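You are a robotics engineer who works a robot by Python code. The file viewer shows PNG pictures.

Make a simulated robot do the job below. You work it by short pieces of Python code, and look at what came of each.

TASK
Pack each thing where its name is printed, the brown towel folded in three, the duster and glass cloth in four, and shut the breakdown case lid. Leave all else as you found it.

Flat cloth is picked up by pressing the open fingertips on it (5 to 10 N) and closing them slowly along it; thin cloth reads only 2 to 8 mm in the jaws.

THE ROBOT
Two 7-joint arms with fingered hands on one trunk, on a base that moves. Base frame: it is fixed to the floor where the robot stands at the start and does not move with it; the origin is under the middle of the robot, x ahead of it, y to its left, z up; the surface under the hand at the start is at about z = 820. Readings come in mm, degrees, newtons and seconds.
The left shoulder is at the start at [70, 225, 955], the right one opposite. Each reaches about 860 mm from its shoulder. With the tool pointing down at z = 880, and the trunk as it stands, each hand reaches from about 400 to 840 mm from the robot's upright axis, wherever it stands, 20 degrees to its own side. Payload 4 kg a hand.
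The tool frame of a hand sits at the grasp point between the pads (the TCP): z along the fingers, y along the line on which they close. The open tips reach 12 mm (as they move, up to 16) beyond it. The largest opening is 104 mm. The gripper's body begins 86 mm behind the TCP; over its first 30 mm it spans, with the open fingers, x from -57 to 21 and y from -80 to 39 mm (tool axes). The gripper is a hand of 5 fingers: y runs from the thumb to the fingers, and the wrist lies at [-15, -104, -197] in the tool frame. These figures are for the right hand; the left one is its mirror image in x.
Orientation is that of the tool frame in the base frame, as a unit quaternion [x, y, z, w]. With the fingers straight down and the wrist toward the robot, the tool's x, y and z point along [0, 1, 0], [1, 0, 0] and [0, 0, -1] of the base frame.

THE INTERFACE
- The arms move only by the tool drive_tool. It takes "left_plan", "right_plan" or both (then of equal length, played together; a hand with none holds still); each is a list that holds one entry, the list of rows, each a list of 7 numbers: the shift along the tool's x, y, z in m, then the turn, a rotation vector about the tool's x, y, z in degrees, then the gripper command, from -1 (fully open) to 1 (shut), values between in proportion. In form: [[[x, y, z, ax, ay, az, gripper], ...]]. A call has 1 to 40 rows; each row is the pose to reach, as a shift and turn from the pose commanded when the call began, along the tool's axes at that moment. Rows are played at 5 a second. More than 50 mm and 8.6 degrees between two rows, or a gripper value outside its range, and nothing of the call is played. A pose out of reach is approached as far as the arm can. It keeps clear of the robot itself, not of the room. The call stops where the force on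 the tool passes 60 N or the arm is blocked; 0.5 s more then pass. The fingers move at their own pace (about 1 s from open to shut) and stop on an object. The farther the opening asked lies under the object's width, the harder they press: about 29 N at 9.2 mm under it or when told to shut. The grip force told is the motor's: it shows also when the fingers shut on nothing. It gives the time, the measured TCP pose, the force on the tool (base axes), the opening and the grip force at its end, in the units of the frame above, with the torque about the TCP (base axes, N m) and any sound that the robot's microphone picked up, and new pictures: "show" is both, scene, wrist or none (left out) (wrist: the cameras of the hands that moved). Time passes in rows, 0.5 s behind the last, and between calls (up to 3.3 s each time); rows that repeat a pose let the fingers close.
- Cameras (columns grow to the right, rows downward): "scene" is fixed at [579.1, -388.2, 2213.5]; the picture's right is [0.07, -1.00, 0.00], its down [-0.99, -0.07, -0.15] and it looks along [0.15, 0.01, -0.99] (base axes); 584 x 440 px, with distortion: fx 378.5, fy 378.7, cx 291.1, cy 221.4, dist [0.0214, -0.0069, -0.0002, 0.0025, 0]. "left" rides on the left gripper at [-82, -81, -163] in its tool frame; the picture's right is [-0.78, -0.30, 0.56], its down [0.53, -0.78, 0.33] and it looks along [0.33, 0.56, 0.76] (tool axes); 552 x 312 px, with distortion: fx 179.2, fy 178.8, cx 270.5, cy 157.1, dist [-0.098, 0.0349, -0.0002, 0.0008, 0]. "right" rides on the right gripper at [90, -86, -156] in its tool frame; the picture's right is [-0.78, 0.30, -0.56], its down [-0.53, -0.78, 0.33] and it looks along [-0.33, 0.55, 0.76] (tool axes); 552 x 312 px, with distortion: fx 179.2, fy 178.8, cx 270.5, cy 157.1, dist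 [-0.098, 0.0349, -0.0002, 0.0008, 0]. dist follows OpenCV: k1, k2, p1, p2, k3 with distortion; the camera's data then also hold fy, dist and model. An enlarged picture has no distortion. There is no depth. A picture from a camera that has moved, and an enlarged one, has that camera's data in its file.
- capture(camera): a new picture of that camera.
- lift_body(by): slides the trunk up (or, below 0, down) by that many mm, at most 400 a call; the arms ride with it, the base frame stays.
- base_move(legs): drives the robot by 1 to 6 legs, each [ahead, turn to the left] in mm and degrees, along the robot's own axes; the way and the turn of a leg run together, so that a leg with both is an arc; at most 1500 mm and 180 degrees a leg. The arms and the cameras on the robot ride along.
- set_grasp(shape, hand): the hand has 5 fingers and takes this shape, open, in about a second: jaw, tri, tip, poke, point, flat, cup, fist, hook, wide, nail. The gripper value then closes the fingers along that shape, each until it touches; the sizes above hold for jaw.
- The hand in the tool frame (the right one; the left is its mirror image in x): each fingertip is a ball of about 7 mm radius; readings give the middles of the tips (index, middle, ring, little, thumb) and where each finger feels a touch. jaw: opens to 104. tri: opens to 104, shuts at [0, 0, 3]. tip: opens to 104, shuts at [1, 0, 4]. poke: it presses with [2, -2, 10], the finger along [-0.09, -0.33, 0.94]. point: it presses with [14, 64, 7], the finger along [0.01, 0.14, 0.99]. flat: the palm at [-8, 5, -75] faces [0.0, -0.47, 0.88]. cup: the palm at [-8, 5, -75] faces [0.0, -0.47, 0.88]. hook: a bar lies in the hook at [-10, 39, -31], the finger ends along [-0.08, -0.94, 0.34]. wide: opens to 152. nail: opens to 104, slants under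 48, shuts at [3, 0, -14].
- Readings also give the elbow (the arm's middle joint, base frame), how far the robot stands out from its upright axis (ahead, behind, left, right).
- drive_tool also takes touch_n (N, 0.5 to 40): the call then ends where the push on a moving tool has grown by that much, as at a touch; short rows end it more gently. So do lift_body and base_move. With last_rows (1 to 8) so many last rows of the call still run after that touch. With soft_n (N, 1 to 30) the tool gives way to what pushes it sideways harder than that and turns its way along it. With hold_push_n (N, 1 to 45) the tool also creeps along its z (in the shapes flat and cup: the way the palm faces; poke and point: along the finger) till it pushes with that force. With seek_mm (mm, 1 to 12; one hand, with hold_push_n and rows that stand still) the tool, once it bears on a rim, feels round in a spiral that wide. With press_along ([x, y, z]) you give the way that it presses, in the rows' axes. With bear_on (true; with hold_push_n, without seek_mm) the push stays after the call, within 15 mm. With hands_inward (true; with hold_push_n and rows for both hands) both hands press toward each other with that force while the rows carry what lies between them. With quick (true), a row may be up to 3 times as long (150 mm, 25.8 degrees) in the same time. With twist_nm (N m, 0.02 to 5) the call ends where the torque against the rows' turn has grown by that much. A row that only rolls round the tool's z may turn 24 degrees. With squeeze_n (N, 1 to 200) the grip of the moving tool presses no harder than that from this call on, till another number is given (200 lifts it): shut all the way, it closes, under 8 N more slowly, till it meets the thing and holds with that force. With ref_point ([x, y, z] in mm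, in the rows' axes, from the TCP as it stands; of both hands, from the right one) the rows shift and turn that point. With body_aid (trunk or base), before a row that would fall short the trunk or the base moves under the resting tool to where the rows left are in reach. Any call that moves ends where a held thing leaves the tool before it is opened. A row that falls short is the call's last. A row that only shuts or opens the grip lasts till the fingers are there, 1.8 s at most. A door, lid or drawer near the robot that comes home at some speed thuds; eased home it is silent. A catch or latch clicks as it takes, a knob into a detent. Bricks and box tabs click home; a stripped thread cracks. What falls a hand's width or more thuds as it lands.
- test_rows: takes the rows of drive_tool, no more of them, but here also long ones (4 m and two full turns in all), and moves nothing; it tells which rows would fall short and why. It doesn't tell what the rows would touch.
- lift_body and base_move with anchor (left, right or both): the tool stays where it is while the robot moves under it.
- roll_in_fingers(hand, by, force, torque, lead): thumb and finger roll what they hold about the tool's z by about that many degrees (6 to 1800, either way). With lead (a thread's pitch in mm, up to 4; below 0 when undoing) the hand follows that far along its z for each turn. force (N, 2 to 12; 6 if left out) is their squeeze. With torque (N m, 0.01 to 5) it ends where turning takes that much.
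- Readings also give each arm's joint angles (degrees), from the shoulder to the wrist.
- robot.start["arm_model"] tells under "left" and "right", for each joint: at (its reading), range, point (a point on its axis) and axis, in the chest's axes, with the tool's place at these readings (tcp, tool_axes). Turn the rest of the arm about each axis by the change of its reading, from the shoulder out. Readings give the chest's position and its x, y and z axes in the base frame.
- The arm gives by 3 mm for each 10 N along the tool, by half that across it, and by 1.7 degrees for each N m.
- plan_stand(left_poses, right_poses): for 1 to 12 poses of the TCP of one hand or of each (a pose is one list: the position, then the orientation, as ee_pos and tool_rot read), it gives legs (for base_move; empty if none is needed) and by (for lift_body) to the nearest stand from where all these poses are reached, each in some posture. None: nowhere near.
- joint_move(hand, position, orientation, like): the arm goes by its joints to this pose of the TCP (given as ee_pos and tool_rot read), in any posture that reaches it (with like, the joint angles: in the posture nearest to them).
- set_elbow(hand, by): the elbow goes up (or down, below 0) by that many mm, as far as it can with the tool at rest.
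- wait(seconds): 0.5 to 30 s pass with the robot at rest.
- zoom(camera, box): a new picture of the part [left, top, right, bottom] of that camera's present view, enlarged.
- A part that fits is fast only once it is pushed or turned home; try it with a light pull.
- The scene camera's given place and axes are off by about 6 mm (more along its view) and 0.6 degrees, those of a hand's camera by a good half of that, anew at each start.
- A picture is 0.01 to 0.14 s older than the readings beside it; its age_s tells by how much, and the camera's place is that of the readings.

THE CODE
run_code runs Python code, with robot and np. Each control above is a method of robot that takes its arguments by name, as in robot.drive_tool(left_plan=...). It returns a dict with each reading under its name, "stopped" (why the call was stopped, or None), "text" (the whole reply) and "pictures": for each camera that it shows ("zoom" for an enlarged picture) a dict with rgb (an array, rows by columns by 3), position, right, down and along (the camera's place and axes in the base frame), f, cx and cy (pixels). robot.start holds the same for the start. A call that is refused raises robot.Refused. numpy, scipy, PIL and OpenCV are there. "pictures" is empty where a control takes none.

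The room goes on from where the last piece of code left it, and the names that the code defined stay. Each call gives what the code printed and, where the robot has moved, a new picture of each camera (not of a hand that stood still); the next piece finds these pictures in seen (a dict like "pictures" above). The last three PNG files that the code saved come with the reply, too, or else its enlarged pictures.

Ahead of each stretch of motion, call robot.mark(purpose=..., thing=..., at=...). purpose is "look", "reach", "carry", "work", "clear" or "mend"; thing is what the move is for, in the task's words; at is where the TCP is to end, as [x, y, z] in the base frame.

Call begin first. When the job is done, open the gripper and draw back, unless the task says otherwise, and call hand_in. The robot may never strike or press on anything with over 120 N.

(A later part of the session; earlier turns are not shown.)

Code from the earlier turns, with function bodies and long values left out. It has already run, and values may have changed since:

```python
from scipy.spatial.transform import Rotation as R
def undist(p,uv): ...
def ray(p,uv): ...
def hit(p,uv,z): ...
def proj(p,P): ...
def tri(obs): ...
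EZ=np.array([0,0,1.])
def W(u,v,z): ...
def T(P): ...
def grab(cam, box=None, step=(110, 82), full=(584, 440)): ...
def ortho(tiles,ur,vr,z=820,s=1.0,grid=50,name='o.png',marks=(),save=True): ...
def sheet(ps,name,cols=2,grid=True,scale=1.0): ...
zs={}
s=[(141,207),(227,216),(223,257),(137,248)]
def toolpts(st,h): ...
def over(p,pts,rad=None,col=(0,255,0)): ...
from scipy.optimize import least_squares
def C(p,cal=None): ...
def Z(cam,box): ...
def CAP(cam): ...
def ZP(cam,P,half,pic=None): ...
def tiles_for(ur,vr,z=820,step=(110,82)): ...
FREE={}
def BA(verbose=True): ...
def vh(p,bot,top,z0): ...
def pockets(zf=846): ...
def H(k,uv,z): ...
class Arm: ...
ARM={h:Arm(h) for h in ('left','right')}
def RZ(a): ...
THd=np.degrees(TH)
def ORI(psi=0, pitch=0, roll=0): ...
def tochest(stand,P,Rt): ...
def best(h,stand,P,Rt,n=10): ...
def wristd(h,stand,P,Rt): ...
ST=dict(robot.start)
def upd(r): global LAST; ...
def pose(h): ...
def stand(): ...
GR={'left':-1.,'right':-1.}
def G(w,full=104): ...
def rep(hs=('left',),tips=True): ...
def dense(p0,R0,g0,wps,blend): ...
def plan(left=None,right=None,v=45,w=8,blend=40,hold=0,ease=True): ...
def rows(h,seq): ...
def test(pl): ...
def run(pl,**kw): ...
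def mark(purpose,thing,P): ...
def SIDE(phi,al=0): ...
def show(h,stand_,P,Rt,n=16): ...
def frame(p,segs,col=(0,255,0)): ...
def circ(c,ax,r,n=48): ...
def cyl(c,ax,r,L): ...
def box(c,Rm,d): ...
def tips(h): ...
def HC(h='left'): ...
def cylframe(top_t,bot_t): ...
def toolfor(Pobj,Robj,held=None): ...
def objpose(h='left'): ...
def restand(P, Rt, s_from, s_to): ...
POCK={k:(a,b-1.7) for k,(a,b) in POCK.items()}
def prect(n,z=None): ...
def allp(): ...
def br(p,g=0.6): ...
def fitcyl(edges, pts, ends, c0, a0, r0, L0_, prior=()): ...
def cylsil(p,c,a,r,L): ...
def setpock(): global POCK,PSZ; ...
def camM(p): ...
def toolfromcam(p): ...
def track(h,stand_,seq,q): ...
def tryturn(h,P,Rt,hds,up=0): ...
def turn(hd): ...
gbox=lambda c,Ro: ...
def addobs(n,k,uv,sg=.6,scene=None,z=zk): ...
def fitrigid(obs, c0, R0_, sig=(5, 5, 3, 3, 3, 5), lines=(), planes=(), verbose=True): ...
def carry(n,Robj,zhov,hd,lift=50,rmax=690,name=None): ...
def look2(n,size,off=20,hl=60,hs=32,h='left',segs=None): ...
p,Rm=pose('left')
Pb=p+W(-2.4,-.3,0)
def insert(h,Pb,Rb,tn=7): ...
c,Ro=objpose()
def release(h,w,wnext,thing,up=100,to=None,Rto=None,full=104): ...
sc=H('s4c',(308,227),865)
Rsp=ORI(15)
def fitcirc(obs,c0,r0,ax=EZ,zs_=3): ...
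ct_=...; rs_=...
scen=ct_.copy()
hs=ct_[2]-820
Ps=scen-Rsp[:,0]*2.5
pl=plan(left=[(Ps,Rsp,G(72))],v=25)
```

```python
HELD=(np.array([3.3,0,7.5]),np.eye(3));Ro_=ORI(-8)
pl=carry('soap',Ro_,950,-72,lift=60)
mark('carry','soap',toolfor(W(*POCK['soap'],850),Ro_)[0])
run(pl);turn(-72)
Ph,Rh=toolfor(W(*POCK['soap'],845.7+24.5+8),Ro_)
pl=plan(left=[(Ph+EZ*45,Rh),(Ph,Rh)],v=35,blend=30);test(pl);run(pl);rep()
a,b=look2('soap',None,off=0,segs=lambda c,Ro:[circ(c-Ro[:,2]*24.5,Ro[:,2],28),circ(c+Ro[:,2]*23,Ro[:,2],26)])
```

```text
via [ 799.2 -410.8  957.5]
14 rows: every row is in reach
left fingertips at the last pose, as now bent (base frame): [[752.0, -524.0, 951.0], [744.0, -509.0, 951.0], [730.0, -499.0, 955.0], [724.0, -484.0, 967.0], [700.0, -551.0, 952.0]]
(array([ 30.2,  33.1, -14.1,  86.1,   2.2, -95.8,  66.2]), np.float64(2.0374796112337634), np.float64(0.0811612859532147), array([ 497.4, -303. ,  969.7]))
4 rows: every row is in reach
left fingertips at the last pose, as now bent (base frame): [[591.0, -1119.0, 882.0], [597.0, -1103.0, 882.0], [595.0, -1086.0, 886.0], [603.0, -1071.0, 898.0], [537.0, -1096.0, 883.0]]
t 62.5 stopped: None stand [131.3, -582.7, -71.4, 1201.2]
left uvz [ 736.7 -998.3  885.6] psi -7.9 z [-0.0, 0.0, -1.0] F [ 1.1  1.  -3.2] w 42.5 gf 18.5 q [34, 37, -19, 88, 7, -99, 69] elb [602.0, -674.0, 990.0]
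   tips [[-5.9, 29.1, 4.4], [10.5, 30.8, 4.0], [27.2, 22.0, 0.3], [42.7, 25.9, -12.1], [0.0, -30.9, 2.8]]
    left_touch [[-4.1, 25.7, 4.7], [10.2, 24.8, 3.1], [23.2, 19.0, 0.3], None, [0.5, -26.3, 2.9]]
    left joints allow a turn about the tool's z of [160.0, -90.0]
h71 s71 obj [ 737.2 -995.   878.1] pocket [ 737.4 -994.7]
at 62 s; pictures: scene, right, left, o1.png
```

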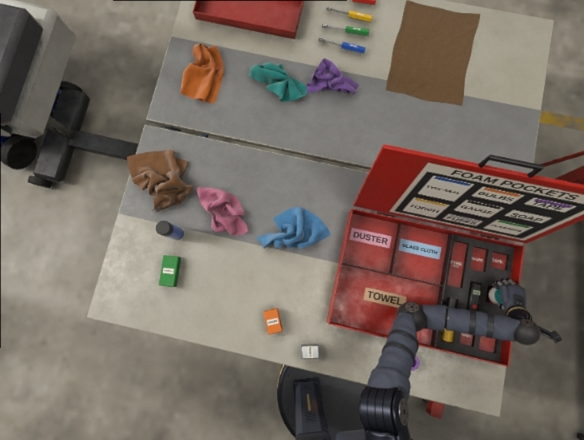

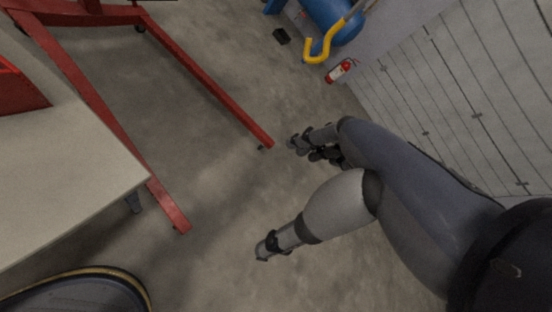

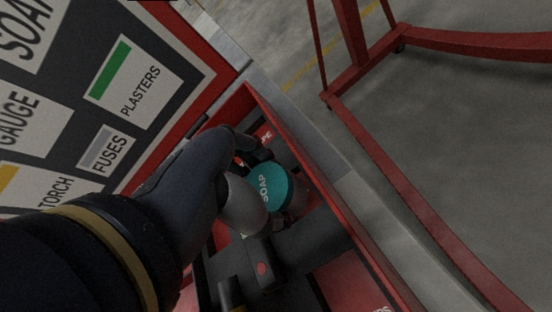

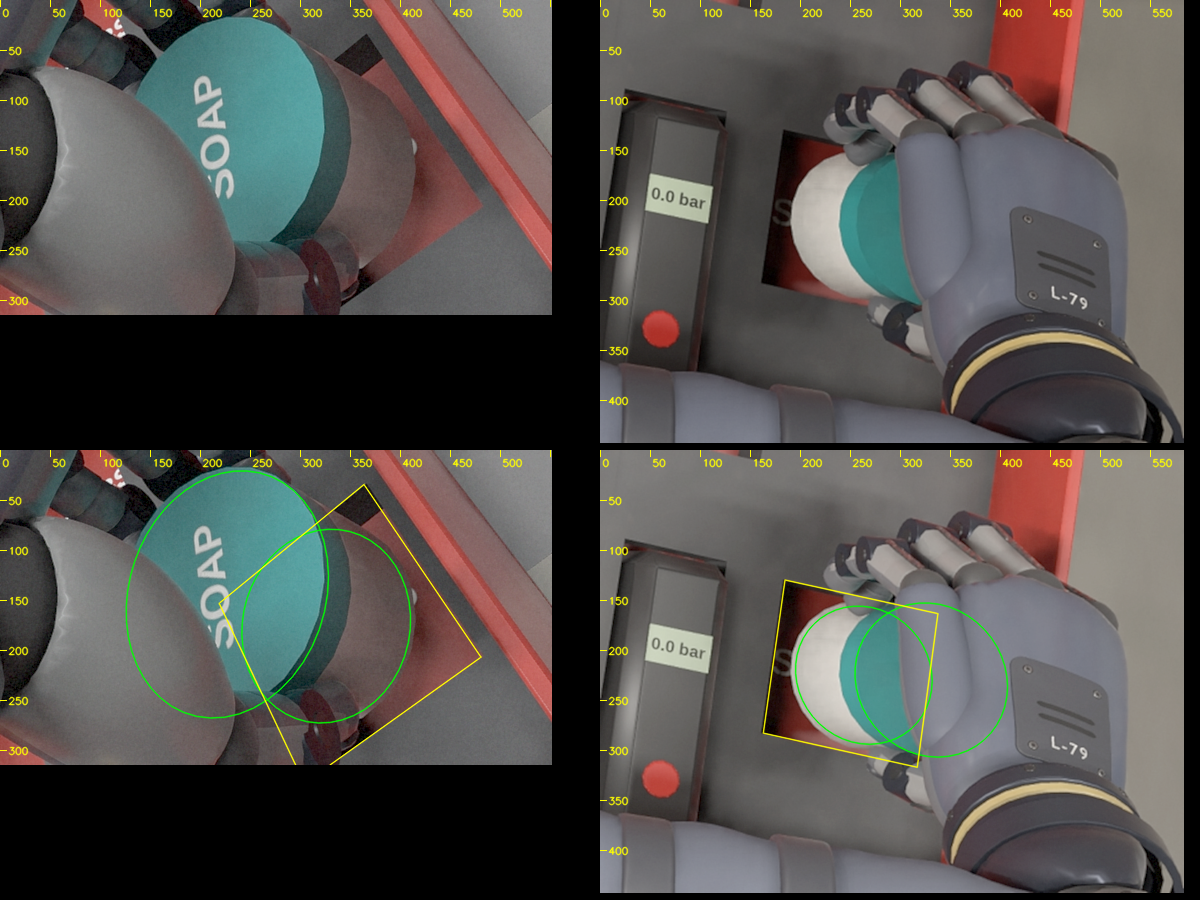

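```python
p,Rm=pose('left');Pb=p+W(.2,.2,0);Pb[2]=858.5
insert('left',Pb,Rm);rep()
c,Ro=objpose();sheet([br(ZP('left',c,60)),br(ZP('scene',c,32),.75)],'o1.png')
pc=H('s_pl',[(143,104),(262,117),(225,361),(104,349)],856.3);print(pc,pc.mean(0));d=pc[0]-pc[3]+pc[1]-pc[2];print(np.degrees(np.arctan2(d[1],d[0])),np.linalg.norm(d)/2)
```

```text
t 64.8 stopped: None stand [131.2, -582.7, -71.4, 1201.2]
left uvz [ 736.5 -998.9  859.2] psi -7.9 z [0.0, 0.0, -1.0] F [ 0.2  0.4 -1.4] w 42.5 gf 17.8 q [32, 36, -20, 86, 6, -96, 70] elb [596.0, -670.0, 982.0]
   tips [[-5.9, 29.1, 4.4], [10.5, 30.8, 4.0], [27.2, 22.0, 0.3], [42.7, 25.9, -12.1], [-1.2, -29.9, 2.6]]
    left_touch [[-3.1, 25.5, 4.3], [10.4, 24.7, 3.4], [23.9, 18.9, -0.1], None, [1.0, -26.3, 3.2]]
    left joints allow a turn about the tool's z of [150.0, -90.0]
[[618.8 194.9 856.3]
 [624.7 140.9 856.3]
 [516.5 128.8 856.3]
 [509.9 182.9 856.3]] [567.5 161.9 856.3]
6.353450058037058 109.18900999256378
at 65 s; pictures: scene, left, o1.png
```

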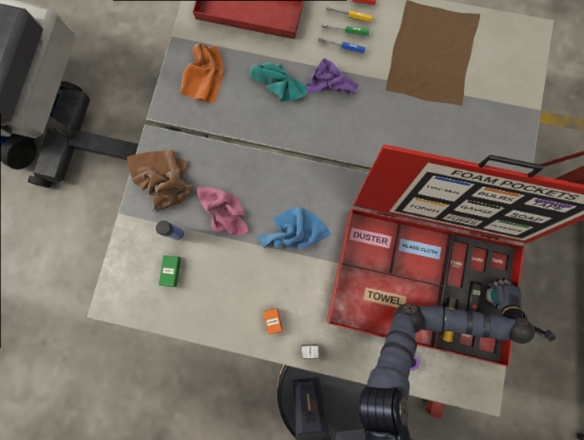

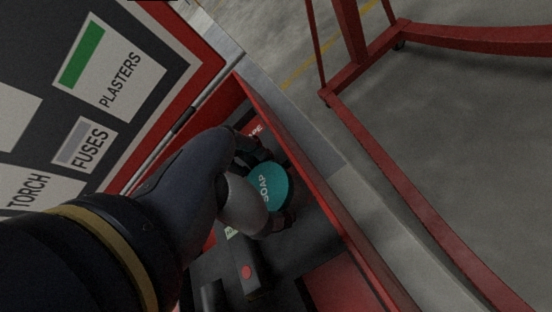

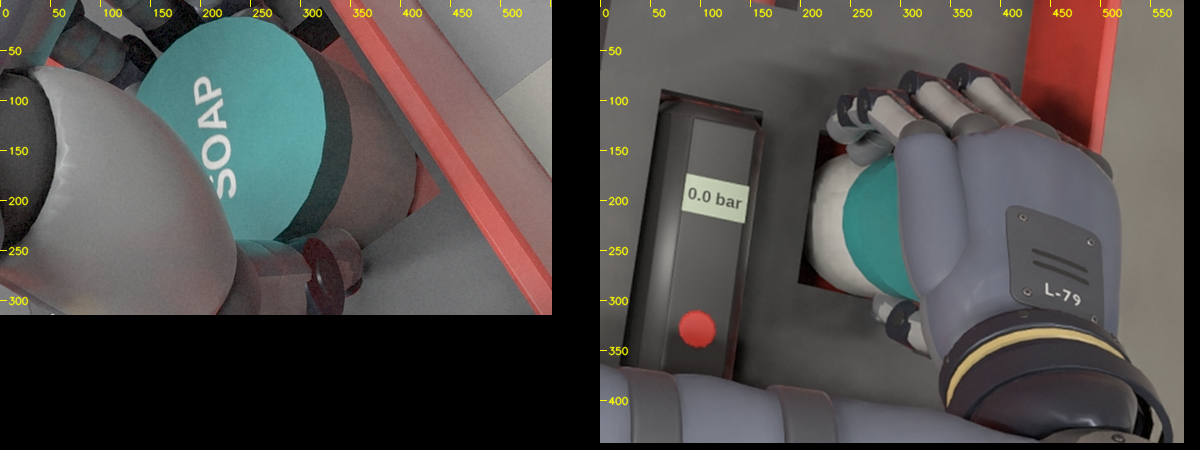

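```python
p,Rm=pose('left')
release('left',68,104,'soap',to=W(690,-880,960),Rto=ORI(-35));rep(tips=False)
pcen=W(567.5,161.9,838.2);Rp=ORI(6.35);Pp=pcen-Rp[:,0]*10;Pp[2]=850
mark('reach','plasters',Pp)
upd(robot.set_grasp(shape='wide',hand='left'));GR['left']=-1;print(ST['left_fingertips'],ST['left_width'])
turn(-21)
pl=plan(left=[(Pp+EZ*95+W(0,-80,0),Rp,G(132,152)),(Pp+EZ*35,Rp)],blend=60);test(pl);run(pl);rep()
zs['l11']=ZP('left',pcen+EZ*18,85)
sheet([over(frame(br(zs['l11'],.8),box(pcen,Rp,(55,109,36.4))),tips('left'),7)],'o1.png',cols=1)
```

```text
t 67.7 stopped: None stand [131.2, -582.6, -71.5, 1201.2]
left uvz [ 690.1 -879.7  960.7] psi -35.1 z [0.0, -0.0, -1.0] F [ 1.3 -1.4  0.7] w 98.9 gf 0.0 q [7, 56, 5, 123, 32, -98, 53] elb [639.0, -531.0, 1020.0]
    left joints allow a turn about the tool's z of [230.0, -30.0]
[[-6.1, 82.1, -13.6], [10.5, 82.0, -11.3], [27.7, 82.1, -15.7], [45.4, 75.7, -34.8], [0.6, -83.1, -13.8]] 151.3
13 rows: every row is in reach
left fingertips at the last pose, as now bent (base frame): [[668.0, 49.0, 899.0], [670.0, 66.0, 898.0], [672.0, 83.0, 902.0], [665.0, 100.0, 920.0], [504.0, 64.0, 900.0]]
t 75.0 stopped: None stand [131.1, -582.3, -19.5, 1201.2]
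left uvz [569.7 153.1 884.5] psi 6.4 z [0.0, -0.0, -1.0] F [ 1.2 -1.5 -0.3] w 131.4 gf 0.0 q [-29, 56, 77, 51, 68, -74, -49] elb [292.0, -100.0, 1051.0]
   tips [[-5.5, 72.5, -5.7], [11.8, 72.7, -4.7], [26.9, 74.0, -8.9], [43.2, 70.0, -29.1], [0.0, -72.3, -5.5]]
    left joints allow a turn about the tool's z of [20.0, -150.0]
at 75 s; pictures: scene, right, left, o1.png
```

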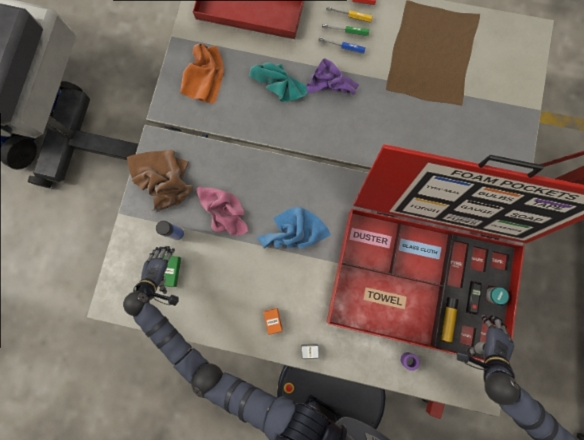

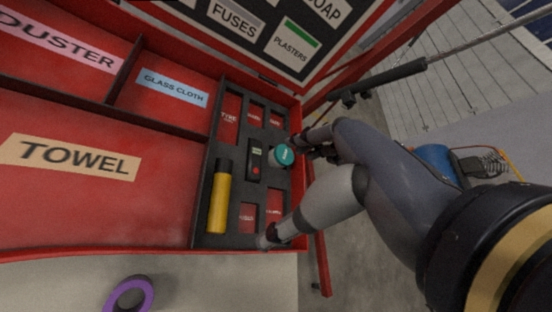

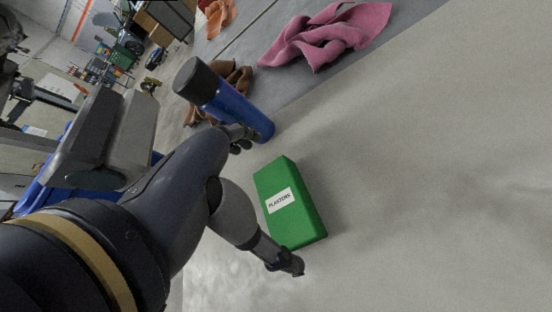

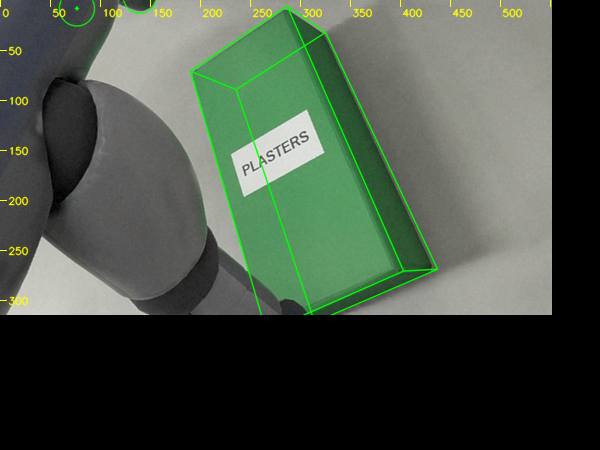

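```python
Pp=pcen-Rp[:,0]*9;Pp[2]=848.5
pl=plan(left=[(Pp,Rp,G(126,152))],v=22);pl['left']+=[(Pp,Rp,G(112,152)),(Pp,Rp,G(90,152)),(Pp,Rp,G(90,152))]
run(pl,squeeze_n=20);rep()
for i,uv in enumerate([(231,154),(308,110),(324,152),(244,197)]): FREE['pl%d'%i]['obs'].append((zs['l11'],uv,.5))
BA(False);setpock()
PL=[Rp.T@(W(*H('s_pl',uv,856.5))-W(*H('s_pl',[(143,104),(262,117),(225,361),(104,349)],856.3).mean(0)[:2],838.2)) for uv in s];print(np.array(PL))
zs['l12']=ZP('left',pcen+EZ*18,95)
sheet([br(zs['l12'],.8),over(frame(br(zs['l12'],.8),box(pcen,Rp,(55,109,36.4))+[[pcen+Rp@PL[i%4] for i in range(5)]]),tips('left'),7)],'o1.png')
```

```text
t 77.4 stopped: None stand [131.0, -582.5, -19.5, 1201.2]
left uvz [567.9 152.9 849.4] psi 6.3 z [-0.0, -0.0, -1.0] F [ 0.2 -0.3  1.5] w 100.8 gf 20.1 q [-26, 54, 74, 47, 68, -70, -53] elb [296.0, -106.0, 1041.0]
   tips [[-5.5, 62.9, -0.6], [11.0, 63.0, 1.9], [27.2, 62.4, -0.5], [43.7, 55.4, -19.0], [-1.3, -57.7, 0.4]]
    left_mean force [0.57, -0.62, 0.76]
    left_touch [[-7.1, 58.0, -6.7], [11.0, 57.9, 2.4], [27.8, 58.4, -3.1], None, [-0.7, -52.1, -6.2]]
    right_mean force [0.87, 0.37, 0.65]
    left joints allow a turn about the tool's z of [20.0, -140.0]
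known right (352, 182) [-1.6 -1. ]
known left (298, 168) [-2.2 -0. ]
known left (162, 240) [-1.9 -0.4]
scene [-0.84, -2.25, -16.82, -0.0, -0.34, 0.98]
left [-1.15, -2.69, 0.74, -0.29, -0.03, 0.08]
right [-3.45, 2.69, 3.84, -0.32, 0.11, -0.35]
{'tyre': [817.7, -851.9, 163.6, 53.4], 'bulbs': [852.5, -922.8, 83.6, 53.2], 'tape': [862.0, -994.8, 58.1, 57.7], 'torch': [617.9, -850.9, 154.0, 39.5], 'fuses': [577.7, -922.0, 63.5, 47.3], 'plasters': [597.5, -994.0, 112.9, 59.5], 'gauge': [712.6, -922.4, 113.3, 39.6], 'soap': [737.3, -994.6, 59.5, 59.3]}
[[ 20.7   9.  -18.3]
 [-18.3   9.1 -18.3]
 [-19.4  -9.1 -18.3]
 [ 19.6  -9.2 -18.3]]
at 77 s; pictures: scene, left, o1.png
```

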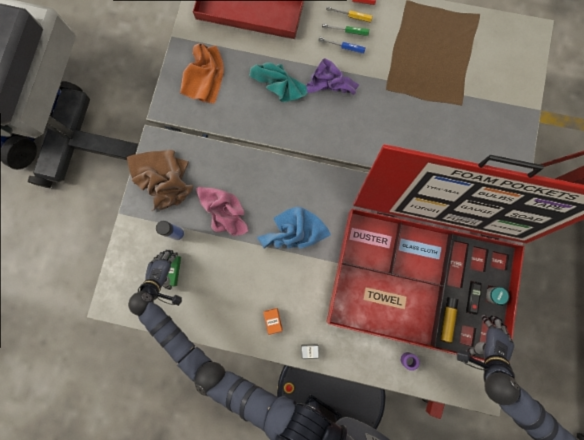

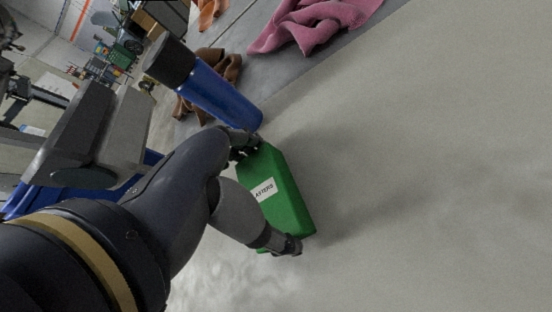

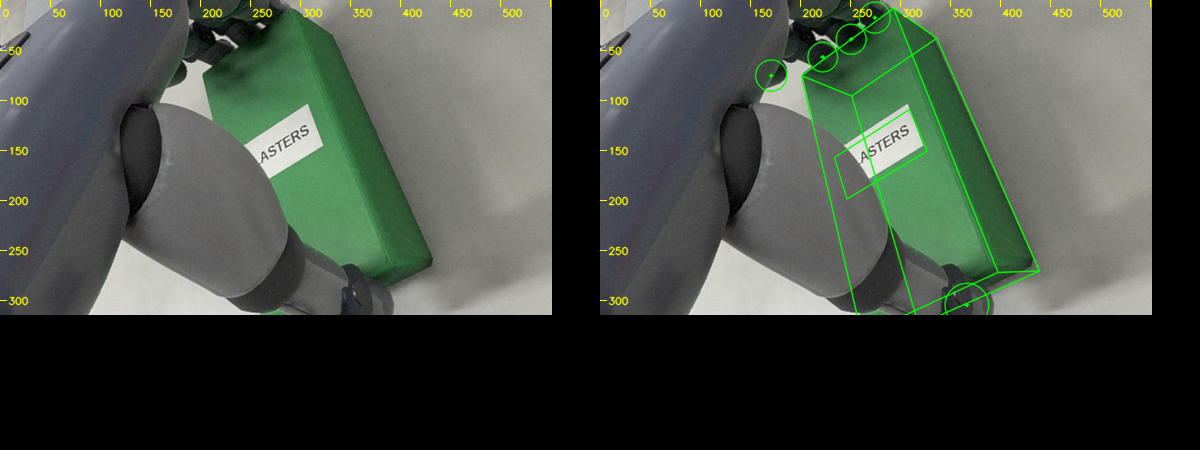

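```python
HELD=(np.array([9.,3.,11.2]),np.eye(3));Ro_=ORI(0)
for hd in(-45,-60,-72): pl=carry('plasters',Ro_,950,hd,lift=60)
```

```text
via [ 730.5 -762.3  961.2]
24 rows: every row is in reach
left fingertips at the last pose, as now bent (base frame): [[658.0, -859.0, 958.0], [654.0, -842.0, 956.0], [648.0, -827.0, 959.0], [638.0, -814.0, 977.0], [541.0, -888.0, 957.0]]
(array([  56.5,    0.7,  -62. ,   67.3,   11. , -102.5,   92.9]), np.float64(0.0), np.float64(0.2834356933865081), array([ 531.9, -500.2, 1027.2]))
via [ 756.6 -601.   961.2]
20 rows: every row is in reach
left fingertips at the last pose, as now bent (base frame): [[705.0, -688.0, 958.0], [697.0, -674.0, 956.0], [687.0, -660.0, 959.0], [674.0, -650.0, 977.0], [599.0, -746.0, 957.0]]
(array([  53.1,   22.9,  -60.3,   85.7,   18.5, -109.6,  101.8]), np.float64(0.0), np.float64(0.2160989858339235), array([ 549.2, -372.3, 1022.8]))
via [ 746.7 -470.5  961.2]
17 rows: every row is in reach
left fingertips at the last pose, as now bent (base frame): [[710.0, -547.0, 959.0], [698.0, -534.0, 957.0], [687.0, -523.0, 960.0], [671.0, -516.0, 978.0], [618.0, -626.0, 958.0]]
(array([  50.9,   42.2,  -61.3,   98. ,   28.4, -110.5,  112.2]), np.float64(0.0), np.float64(0.2980996575939798), array([ 534.6, -265.5, 1047.1]))
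at 77 s; pictures: scene
```

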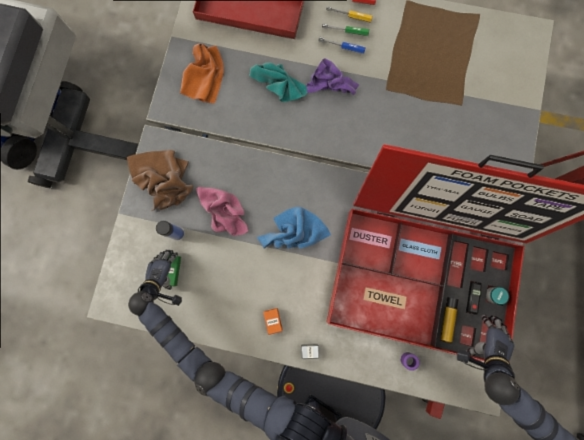

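```python
pl=carry('plasters',Ro_,935,-68,lift=60)
mark('carry','plasters',toolfor(W(*POCK['plasters'],845),Ro_)[0])
run(pl);rep(tips=False);turn(-68)
Ph,Rh=toolfor(W(*POCK['plasters'],845.7+18.2+8),Ro_)
pl=plan(left=[(Ph+EZ*35,Rh),(Ph,Rh)],v=30,blend=20);test(pl);run(pl);rep()
psg=lambda c,Ro:box(c,Ro,(55.5,109,36.4))+[[c+Ro@PL[i%4] for i in range(5)]]
a,b=look2('plasters',None,off=0,hl=85,hs=30,segs=psg)
```

```text
via [ 753.  -513.7  946.2]
18 rows: every row is in reach
left fingertips at the last pose, as now bent (base frame): [[712.0, -594.0, 944.0], [701.0, -581.0, 942.0], [690.0, -569.0, 945.0], [675.0, -560.0, 963.0], [615.0, -666.0, 942.0]]
(array([  51.3,   35.4,  -60.2,   94.2,   24.5, -111. ,  108.2]), np.float64(0.0), np.float64(0.27819515981957466), array([ 541.9, -301.2, 1034.6]))
t 81.6 stopped: None stand [131.2, -582.6, -19.5, 1201.8]
left uvz [ 751.4 -514.5  944.2] psi 48.2 z [0.0, 0.0, -1.0] F [ 1.1 -0.  -1.3] w 104.5 gf 20.0 q [69, 40, -72, 99, 41, -115, 114] elb [572.0, -289.0, 1112.0]
    left_touch [[-5.9, 53.8, -2.5], [11.1, 53.6, 3.2], [27.3, 53.9, -1.0], None, [0.1, -56.0, -2.8]]
    left joints allow a turn about the tool's z of [270.0, -60.0]
4 rows: every row is in reach
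left fingertips at the last pose, as now bent (base frame): [[482.0, -1102.0, 881.0], [484.0, -1085.0, 879.0], [486.0, -1068.0, 883.0], [482.0, -1052.0, 900.0], [362.0, -1076.0, 883.0]]
t 86.1 stopped: None stand [131.1, -582.7, -68.6, 1201.7]
left uvz [  593.6 -1003.4   883.4] psi -0.1 z [0.0, 0.0, -1.0] F [ 1.1 -0.  -2. ] w 103.2 gf 20.1 q [66, 40, -78, 96, 39, -108, 118] elb [640.0, -718.0, 1098.0]
   tips [[-5.7, 59.5, 1.6], [10.6, 59.5, 4.3], [27.7, 58.1, 0.2], [42.8, 52.2, -16.8], [0.0, -63.7, 1.2]]
    left_touch [[-6.1, 54.5, -1.1], [11.1, 54.3, 3.6], [27.2, 54.2, 0.3], None, [-1.4, -56.6, -4.2]]
    left joints allow a turn about the tool's z of [260.0, -70.0]
h75 s75 obj [ 596.7 -994.3  872.2] pocket [ 597.5 -994. ]
at 86 s; pictures: scene, right, left, o1.png
```

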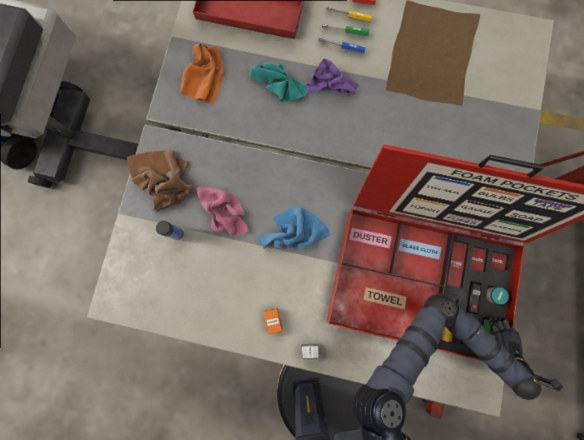

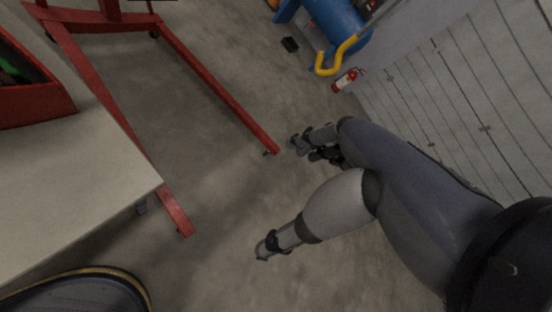

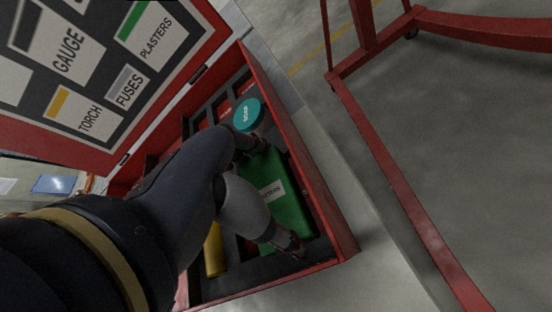

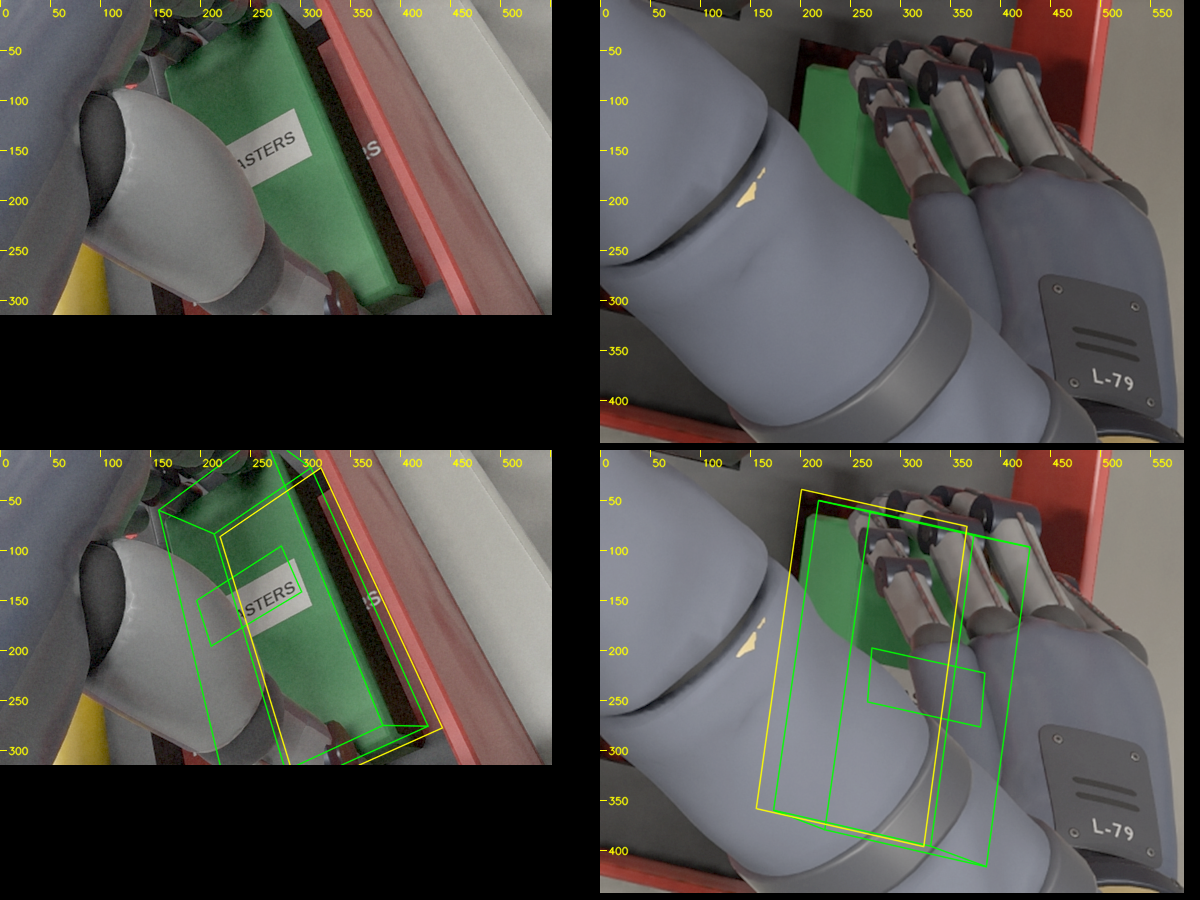

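```python
c,Ro=objpose()
zs['l13a']=ZP('left',c+Ro@np.array([-15,20,-18]),46);zs['l13b']=ZP('left',c+Ro@np.array([-15,-40,-18]),46);zs['s13']=ZP('scene',c+Ro@np.array([15,30,0]),18)
sheet([br(zs['l13a'],.5),br(zs['l13b'],.5),br(zs['s13'],.6)],'o1.png')
```

```text
at 86 s; pictures: o1.png
```

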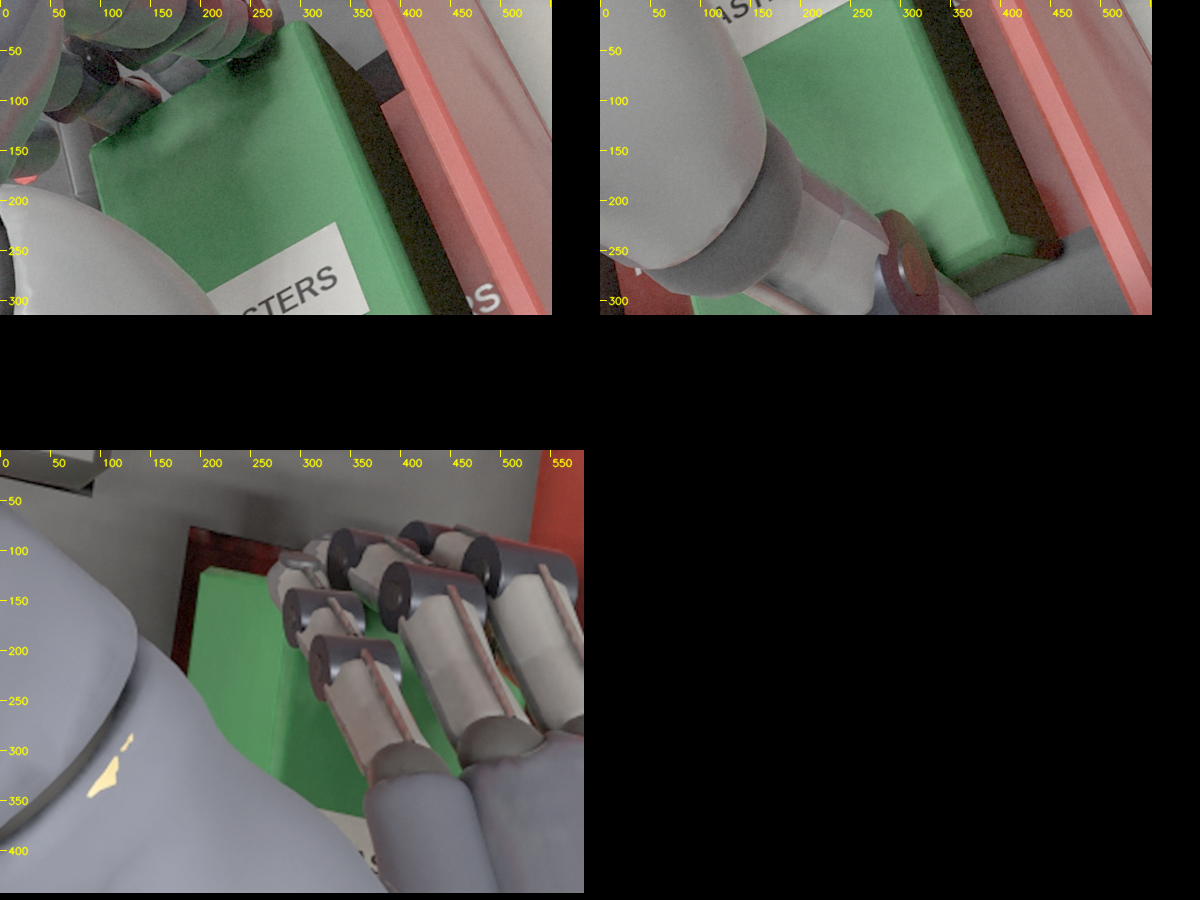

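```python
hx,hy,hz=27.2,54.0,17.7;p,Rm=pose('left')
c,Ro=fitrigid([(zs['l13a'],(335,222),PL[1]),(a,(311,155),PL[2]),(zs['l13a'],(299,20),(-hx+.3,hy,-hz)),(zs['l13a'],(92,146),(hx,hy-.5,-hz)),(zs['l13b'],(408,240),(-hx+.5,-hy+.5,-hz)),(zs['l13b'],(463,250),(-hx,-hy,hz-.5)),(zs['l13a'],(357,72),(-hx,hy,hz-.5)),(zs['s13'],(204,119),(hx,hy,hz-.5))],c,Ro,sig=(4,6,3,4,6,4),lines=[(zs['s13'],(277,280),(hx,0,-hz),(0,1,0)),(zs['s13'],(188,228),(hx+.3,0,hz-1),(0,1,0))])
print(T(c),np.degrees(R.from_matrix(ORI(0).T@Ro).as_rotvec()))
HELD=(Rm.T@(c-p),Rm.T@Ro);print(HELD[0],np.degrees(R.from_matrix(HELD[1]).as_rotvec()))
sheet([frame(frame(br(q,.5),psg(c,Ro)),[prect('plasters')],(255,255,0)) for q in(zs['l13a'],zs['l13b'],zs['s13'])],'o1.png')
```

```text
shift [ 1.6 -4.2  3.  -0.6  5.8 -0.4] res [-0.9  0.2 -0.5  1.5 -1.5  0.2 -0.2  3.   0.6 -2.7  1.3 -1.8 -0.9  0.2 -0.1  1.3  0.5  0.4  1.3 -5.4 -0.3  0.3  2.2 -1.1  0.9  0.1]
[ 592.6 -992.8  869.2] [-0.8  5.9 -0.3]
[10.6 -1.2 14.2] [-0.6  5.8 -0.4]
at 86 s; pictures: o1.png
```

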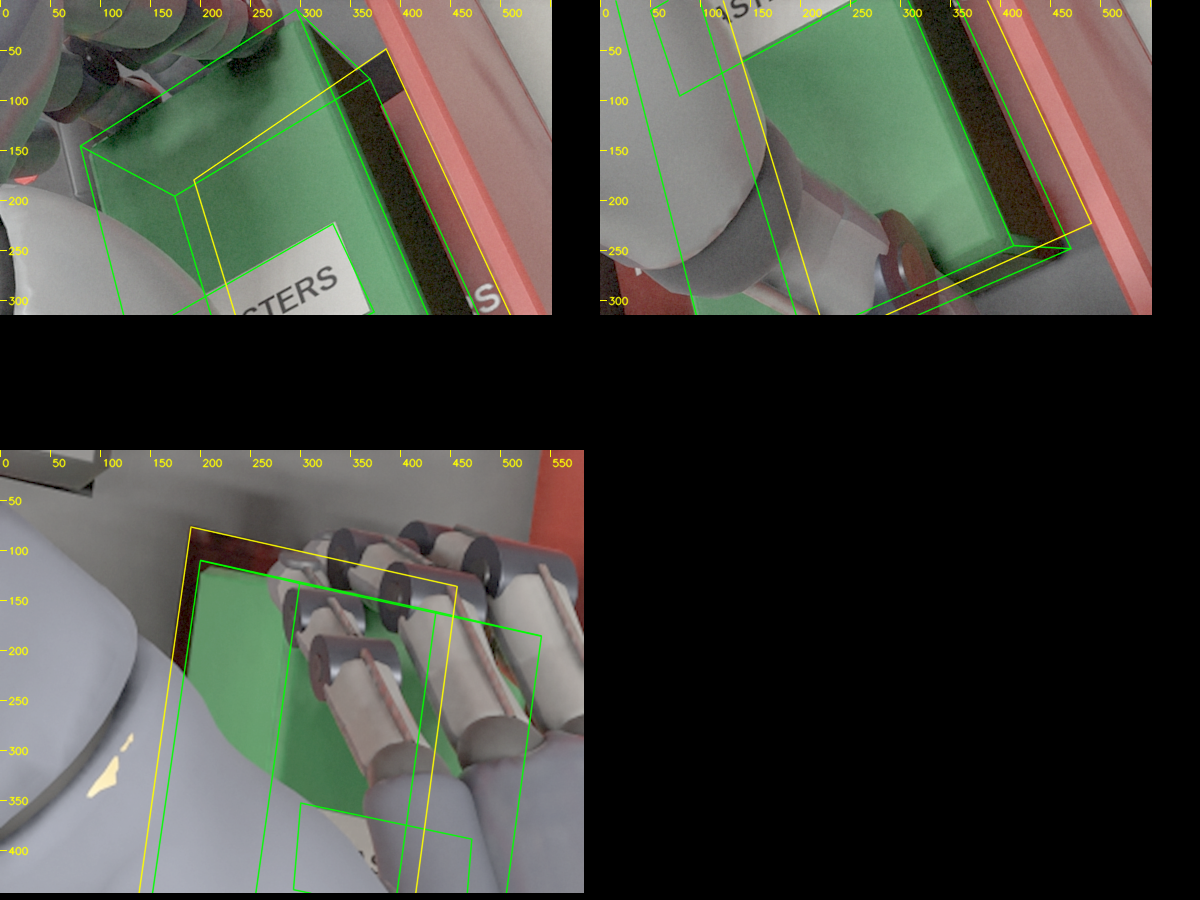

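```python
HELD=(np.array([10.4,-1.7,13.8]),R.from_rotvec(np.radians([-.4,5,-.3])).as_matrix())
Pb,Rb=toolfor(W(*POCK['plasters'],826.5+18.2+1),ORI(0))
insert('left',Pb,Rb);rep()
a,b=look2('plasters',None,off=0,hl=85,hs=30,segs=psg)
```

```text
t 87.7 stopped: None stand [131.2, -582.6, -68.6, 1201.7]
left uvz [  599.6 -1003.    860.6] psi -0.1 z [-0.01, -0.08, -1.0] F [-1.1  0.7  0.3] w 102.9 gf 20.1 q [62, 43, -78, 98, 36, -102, 121] elb [646.0, -700.0, 1087.0]
   tips [[-5.7, 59.5, 1.6], [11.1, 59.2, 2.5], [27.7, 58.1, 0.2], [42.8, 52.2, -16.8], [0.0, -63.7, 1.2]]
    left_touch [[-5.5, 53.9, -1.2], [11.3, 54.6, 3.0], [27.5, 53.5, 0.3], None, [-0.9, -55.6, -2.4]]
    left joints allow a turn about the tool's z of [100.0, -70.0]
h80 s80 obj [ 597.8 -993.8  846. ] pocket [ 597.5 -994. ]
at 88 s; pictures: scene, left, o1.png
```

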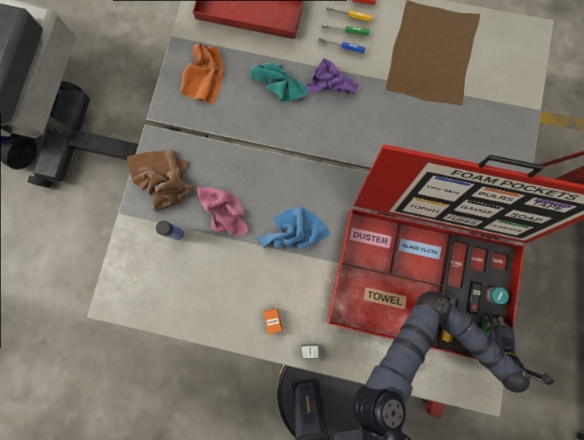

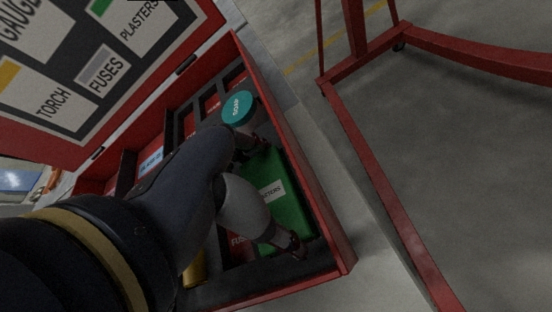

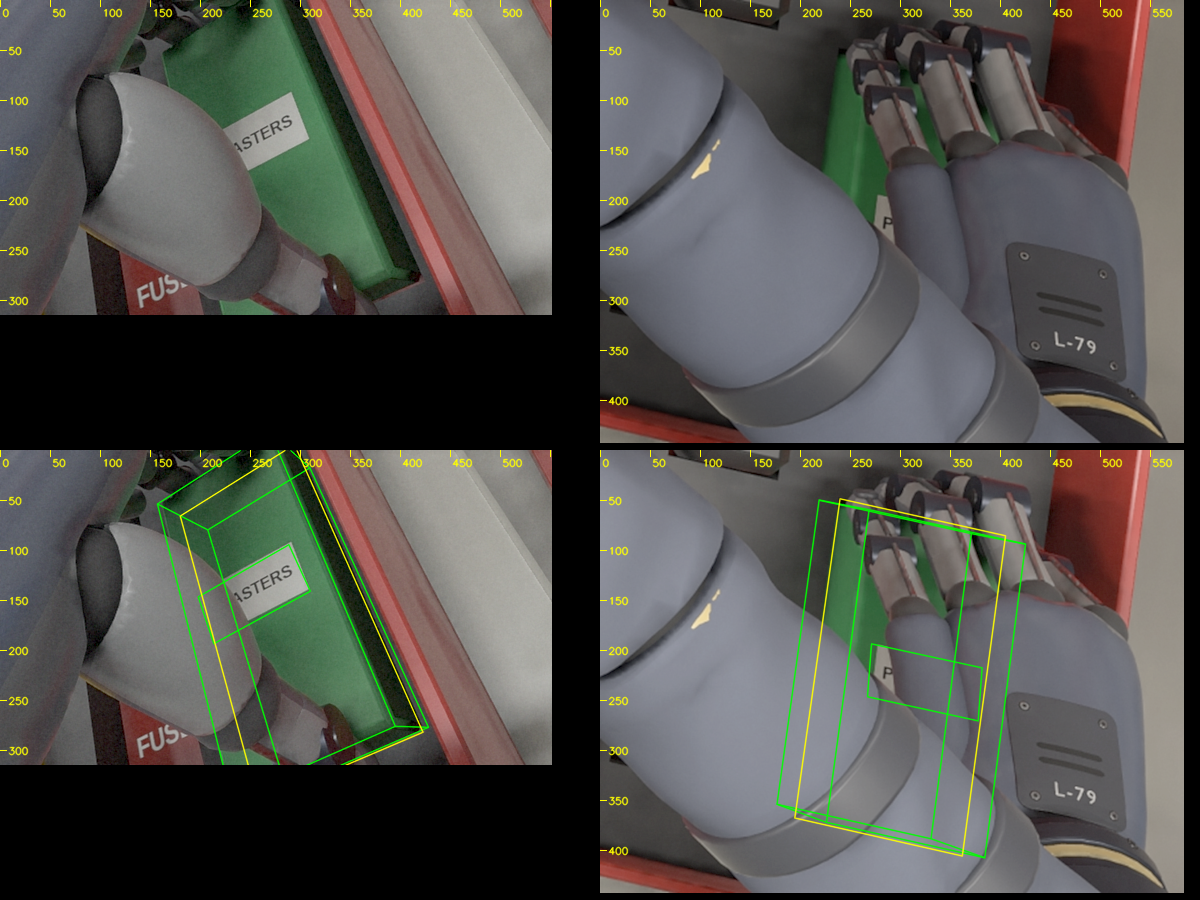

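```python
release('left',118,90,'plasters',to=W(660,-820,975),Rto=ORI(-50),full=152);rep(tips=False)
ccen=W(*H('s_can',(203,174),974.5)[:2],897.2);print(T(ccen),H('s_can',(342,229),820))
s_=stand()
for hd in(-35,-20,-5):
  for phi in(0,20,40):
    Rc_=SIDE(phi,3);Pc_=ccen+EZ*8-Rc_[:,2]*3;s2=(s_[0],s_[1],hd,s_[3])
    P1,R1=restand(Pc_-Rc_[:,2]*70+EZ*10,Rc_,s2,s_);P2,R2=restand(Pc_,Rc_,s2,s_)
    seq=plan(left=[(P1,R1),(P2,R2)])['left'];q,wm,mx,el=track('left',s_,seq,ST['left_joint angles']);print(hd,phi,len(seq),np.round(q).astype(int).tolist(),'m %.0f e %.0f elbow z %.0f'%(wm,mx,el[2]),'d %.0f'%wristd('left',s2,Pc_,Rc_))
```

```text
t 91.2 stopped: None stand [131.0, -582.4, -68.6, 1202.1]
left uvz [ 659.7 -819.7  974.4] psi -50.3 z [0.0, -0.01, -1.0] F [-2.4 -1.8  1.1] w 93.3 gf 2.4 q [64, 97, -73, 133, 52, -62, 66] elb [666.0, -428.0, 1218.0]
    left joints allow a turn about the tool's z of [220.0, -110.0]
[707.8 179.9 897.2] [707.8 179.3 820. ]
-35 0 19 [132, 130, -140, 33, 61, 30, 111] m 0 e 76 elbow z 1055 d 625
-35 20 21 [170, 147, -86, 52, -43, 2, 138] m 0 e 165 elbow z 942 d 592
-35 40 23 [170, 146, -101, 55, -74, -31, 172] m 0 e 86 elbow z 944 d 592
-20 0 18 [162, 134, -132, 46, 13, 14, 120] m 2 e 0 elbow z 991 d 606
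-20 20 20 [170, 145, -123, 60, -62, -15, 172] m 0 e 38 elbow z 943 d 580
-20 40 21 [170, 141, -139, 58, -58, -47, 172] m 0 e 57 elbow z 956 d 588
-5 0 17 [170, 135, -147, 52, 22, 6, 104] m 0 e 98 elbow z 977 d 606
-5 20 19 [170, 142, -147, 63, -56, -25, 172] m 0 e 128 elbow z 950 d 588
-5 40 20 [28, 24, 40, 50, -90, -36, 172] m 0 e 64 elbow z 948 d 603
at 91 s; pictures: scene, left
```

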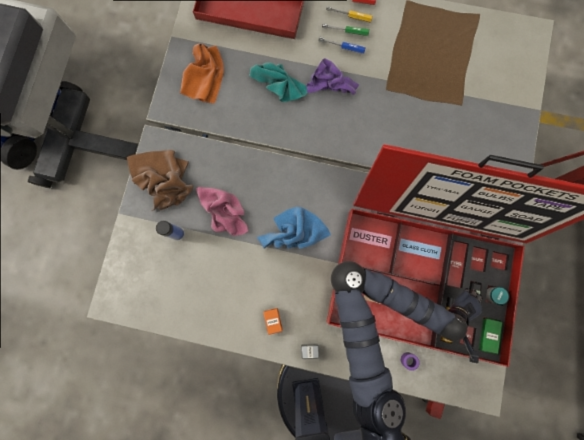

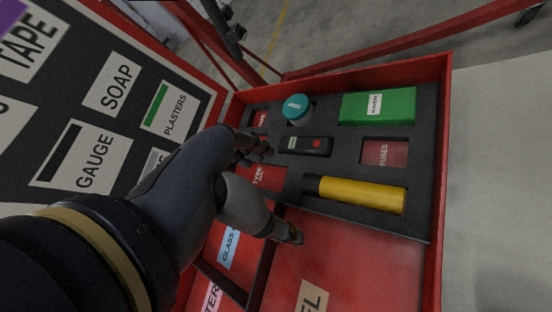

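```python
mark('reach','tyre seal',ccen)
turn(-20);rep(tips=False)
for phi in(0,12,25):
    Rc_=SIDE(phi,3);Pc_=ccen+EZ*8-Rc_[:,2]*3
    print(phi,show('left',stand(),Pc_,Rc_,24))
    pl=plan(left=[(Pc_-Rc_[:,2]*90+EZ*40,Rc_),(Pc_,Rc_)]);r=test(pl)
```

```text
t 94.0 stopped: None stand [131.2, -582.9, -19.5, 1202.1]
left uvz [ 657.4 -338.1  974.4] psi -1.0 z [0.0, -0.0, -1.0] F [-0.9 -1.5  3. ] w 89.0 gf 0.0 q [64, 97, -73, 133, 53, -62, 66] elb [365.0, -77.0, 1218.0]
0 [21, 38, 102, 46, 69, -40, -14] m43 elb[426, -217, 970] | [-19, 47, 46, 46, 18, 14, 116] m43 elb[303, -140, 993]
19 rows: every row is in reach
left fingertips at the last pose, as now bent (base frame): [[737.0, 115.0, 910.0], [737.0, 116.0, 893.0], [732.0, 116.0, 878.0], [715.0, 118.0, 864.0], [719.0, 12.0, 905.0]]
12 [23, 31, 96, 55, 71, -24, -11] m51 elb[435, -254, 951] | [-3, 35, 64, 55, 3, 2, 102] m52 elb[337, -202, 941]
20 rows: left hand would fall short: row 14, 15, 16, 17, 20 (row 14: joint 2, 7 at its end (1 is at the shoulder); short by 10.0 mm and 3.0 degrees; another posture of the arm reaches the last pose; with body_aid the robot looks for a place from which the rows are in reach)
left fingertips at the last pose, as now bent (base frame): [[727.0, 116.0, 910.0], [726.0, 117.0, 893.0], [721.0, 116.0, 878.0], [704.0, 114.0, 864.0], [730.0, 11.0, 905.0]]
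25 [20, 27, 83, 58, 91, -1, -19] m49 elb[423, -271, 935] | [19, 27, 81, 58, 51, 0, 22] m49 elb[419, -269, 934]
21 rows: left hand would fall short: row 17, 18, 19, 20, 21 (row 17: joint 2, 7 at its end (1 is at the shoulder); short by 27.0 mm and 8.0 degrees; another posture of the arm reaches the last pose; with body_aid the robot looks for a place from which the rows are in reach)
left fingertips at the last pose, as now bent (base frame): [[715.0, 114.0, 910.0], [714.0, 115.0, 893.0], [709.0, 113.0, 878.0], [694.0, 107.0, 864.0], [742.0, 13.0, 905.0]]
at 94 s; pictures: scene, right, left
```

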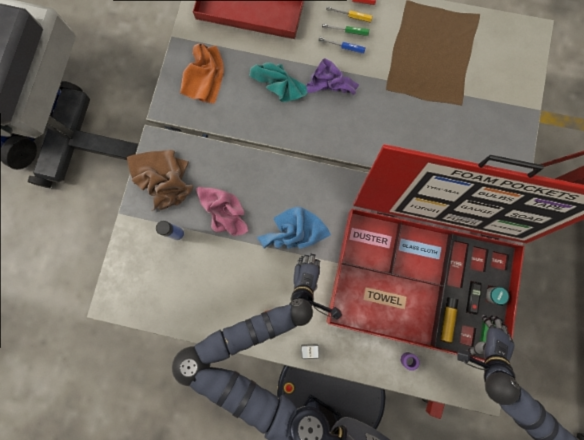

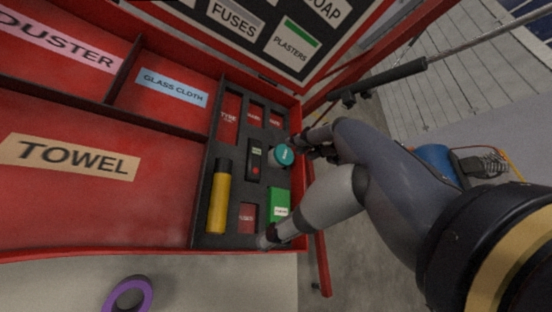

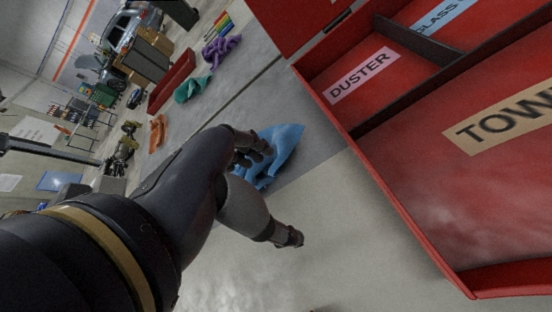

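```python
def fkw(h,q,s=None):
    s=s or stand();x,Rm,P,A=ARM[h].fk(q);Rc=RZ(THd+s[2]);b=W(s[0],s[1],s[3]);return Rc@x+b,Rc@Rm,P@Rc.T+b
def jpath(h,q1,n=8,q0=None):
    q0=np.array(ST[h+'_joint angles']) if q0 is None else q0;sx=1 if h=='left' else -1
    for t in np.linspace(0,1,n):
        x,Rm,P=fkw(h,q0+(q1-q0)*t);cs=np.array([[i*sx,j,k] for i in(-24,58) for j in(-68,74) for k in(-129,11)]+[[-95*sx,-85,-165]])@Rm.T+x
        print('tcp',T(x).round().tolist(),'lowest',round(cs[:,2].min()),'wrist',T(P[5]).round().tolist(),'elbow',T(P[3]).round().tolist())
def ikq(h,P,Rt,like,s=None):
    q,e=ARM[h].ik(*tochest(s or stand(),P,Rt),like);print(np.round(q).tolist(),'err %.1f margin %.0f'%(e,ARM[h].margin(q)));return q
Rc_=SIDE(-3,3);Pc_=ccen+EZ*8-Rc_[:,2]*3;Pp_=Pc_-Rc_[:,2]*85+EZ*30
q1=ikq('left',Pp_,Rc_,[-15,45,50,60,45,-40,40]);jpath('left',q1)
print(track('left',stand(),[(Pp_+(Pc_-Pp_)*t,Rc_) for t in np.linspace(0,1,6)],q1))
```

```text
[-16.0, 33.0, 80.0, 61.0, 103.0, -27.0, 6.0] err 0.3 margin 50
tcp [657.0, -338.0, 975.0] lowest 963 wrist [552.0, -321.0, 1171.0] elbow [365.0, -77.0, 1218.0]
tcp [729.0, -391.0, 1030.0] lowest 1002 wrist [608.0, -331.0, 1208.0] elbow [409.0, -93.0, 1196.0]
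tcp [786.0, -426.0, 1093.0] lowest 1045 wrist [652.0, -320.0, 1238.0] elbow [437.0, -111.0, 1159.0]
tcp [834.0, -410.0, 1150.0] lowest 1083 wrist [685.0, -272.0, 1246.0] elbow [446.0, -128.0, 1112.0]
tcp [871.0, -323.0, 1176.0] lowest 1098 wrist [698.0, -187.0, 1216.0] elbow [433.0, -143.0, 1060.0]
tcp [874.0, -171.0, 1145.0] lowest 1067 wrist [670.0, -79.0, 1141.0] elbow [399.0, -157.0, 1010.0]
tcp [801.0, 16.0, 1056.0] lowest 986 wrist [578.0, 23.0, 1036.0] elbow [344.0, -170.0, 970.0]
tcp [620.0, 185.0, 940.0] lowest 881 wrist [417.0, 90.0, 935.0] elbow [274.0, -185.0, 946.0]
(array([  2.1,  40.3,  77.7,  42.1, 105.6, -28.3, -14.1]), np.float64(40.06374483110566), np.float64(0.2592765482609707), array([ 360.5, -183.4,  963.3]))
at 94 s; pictures: none, as the robot has not moved
```

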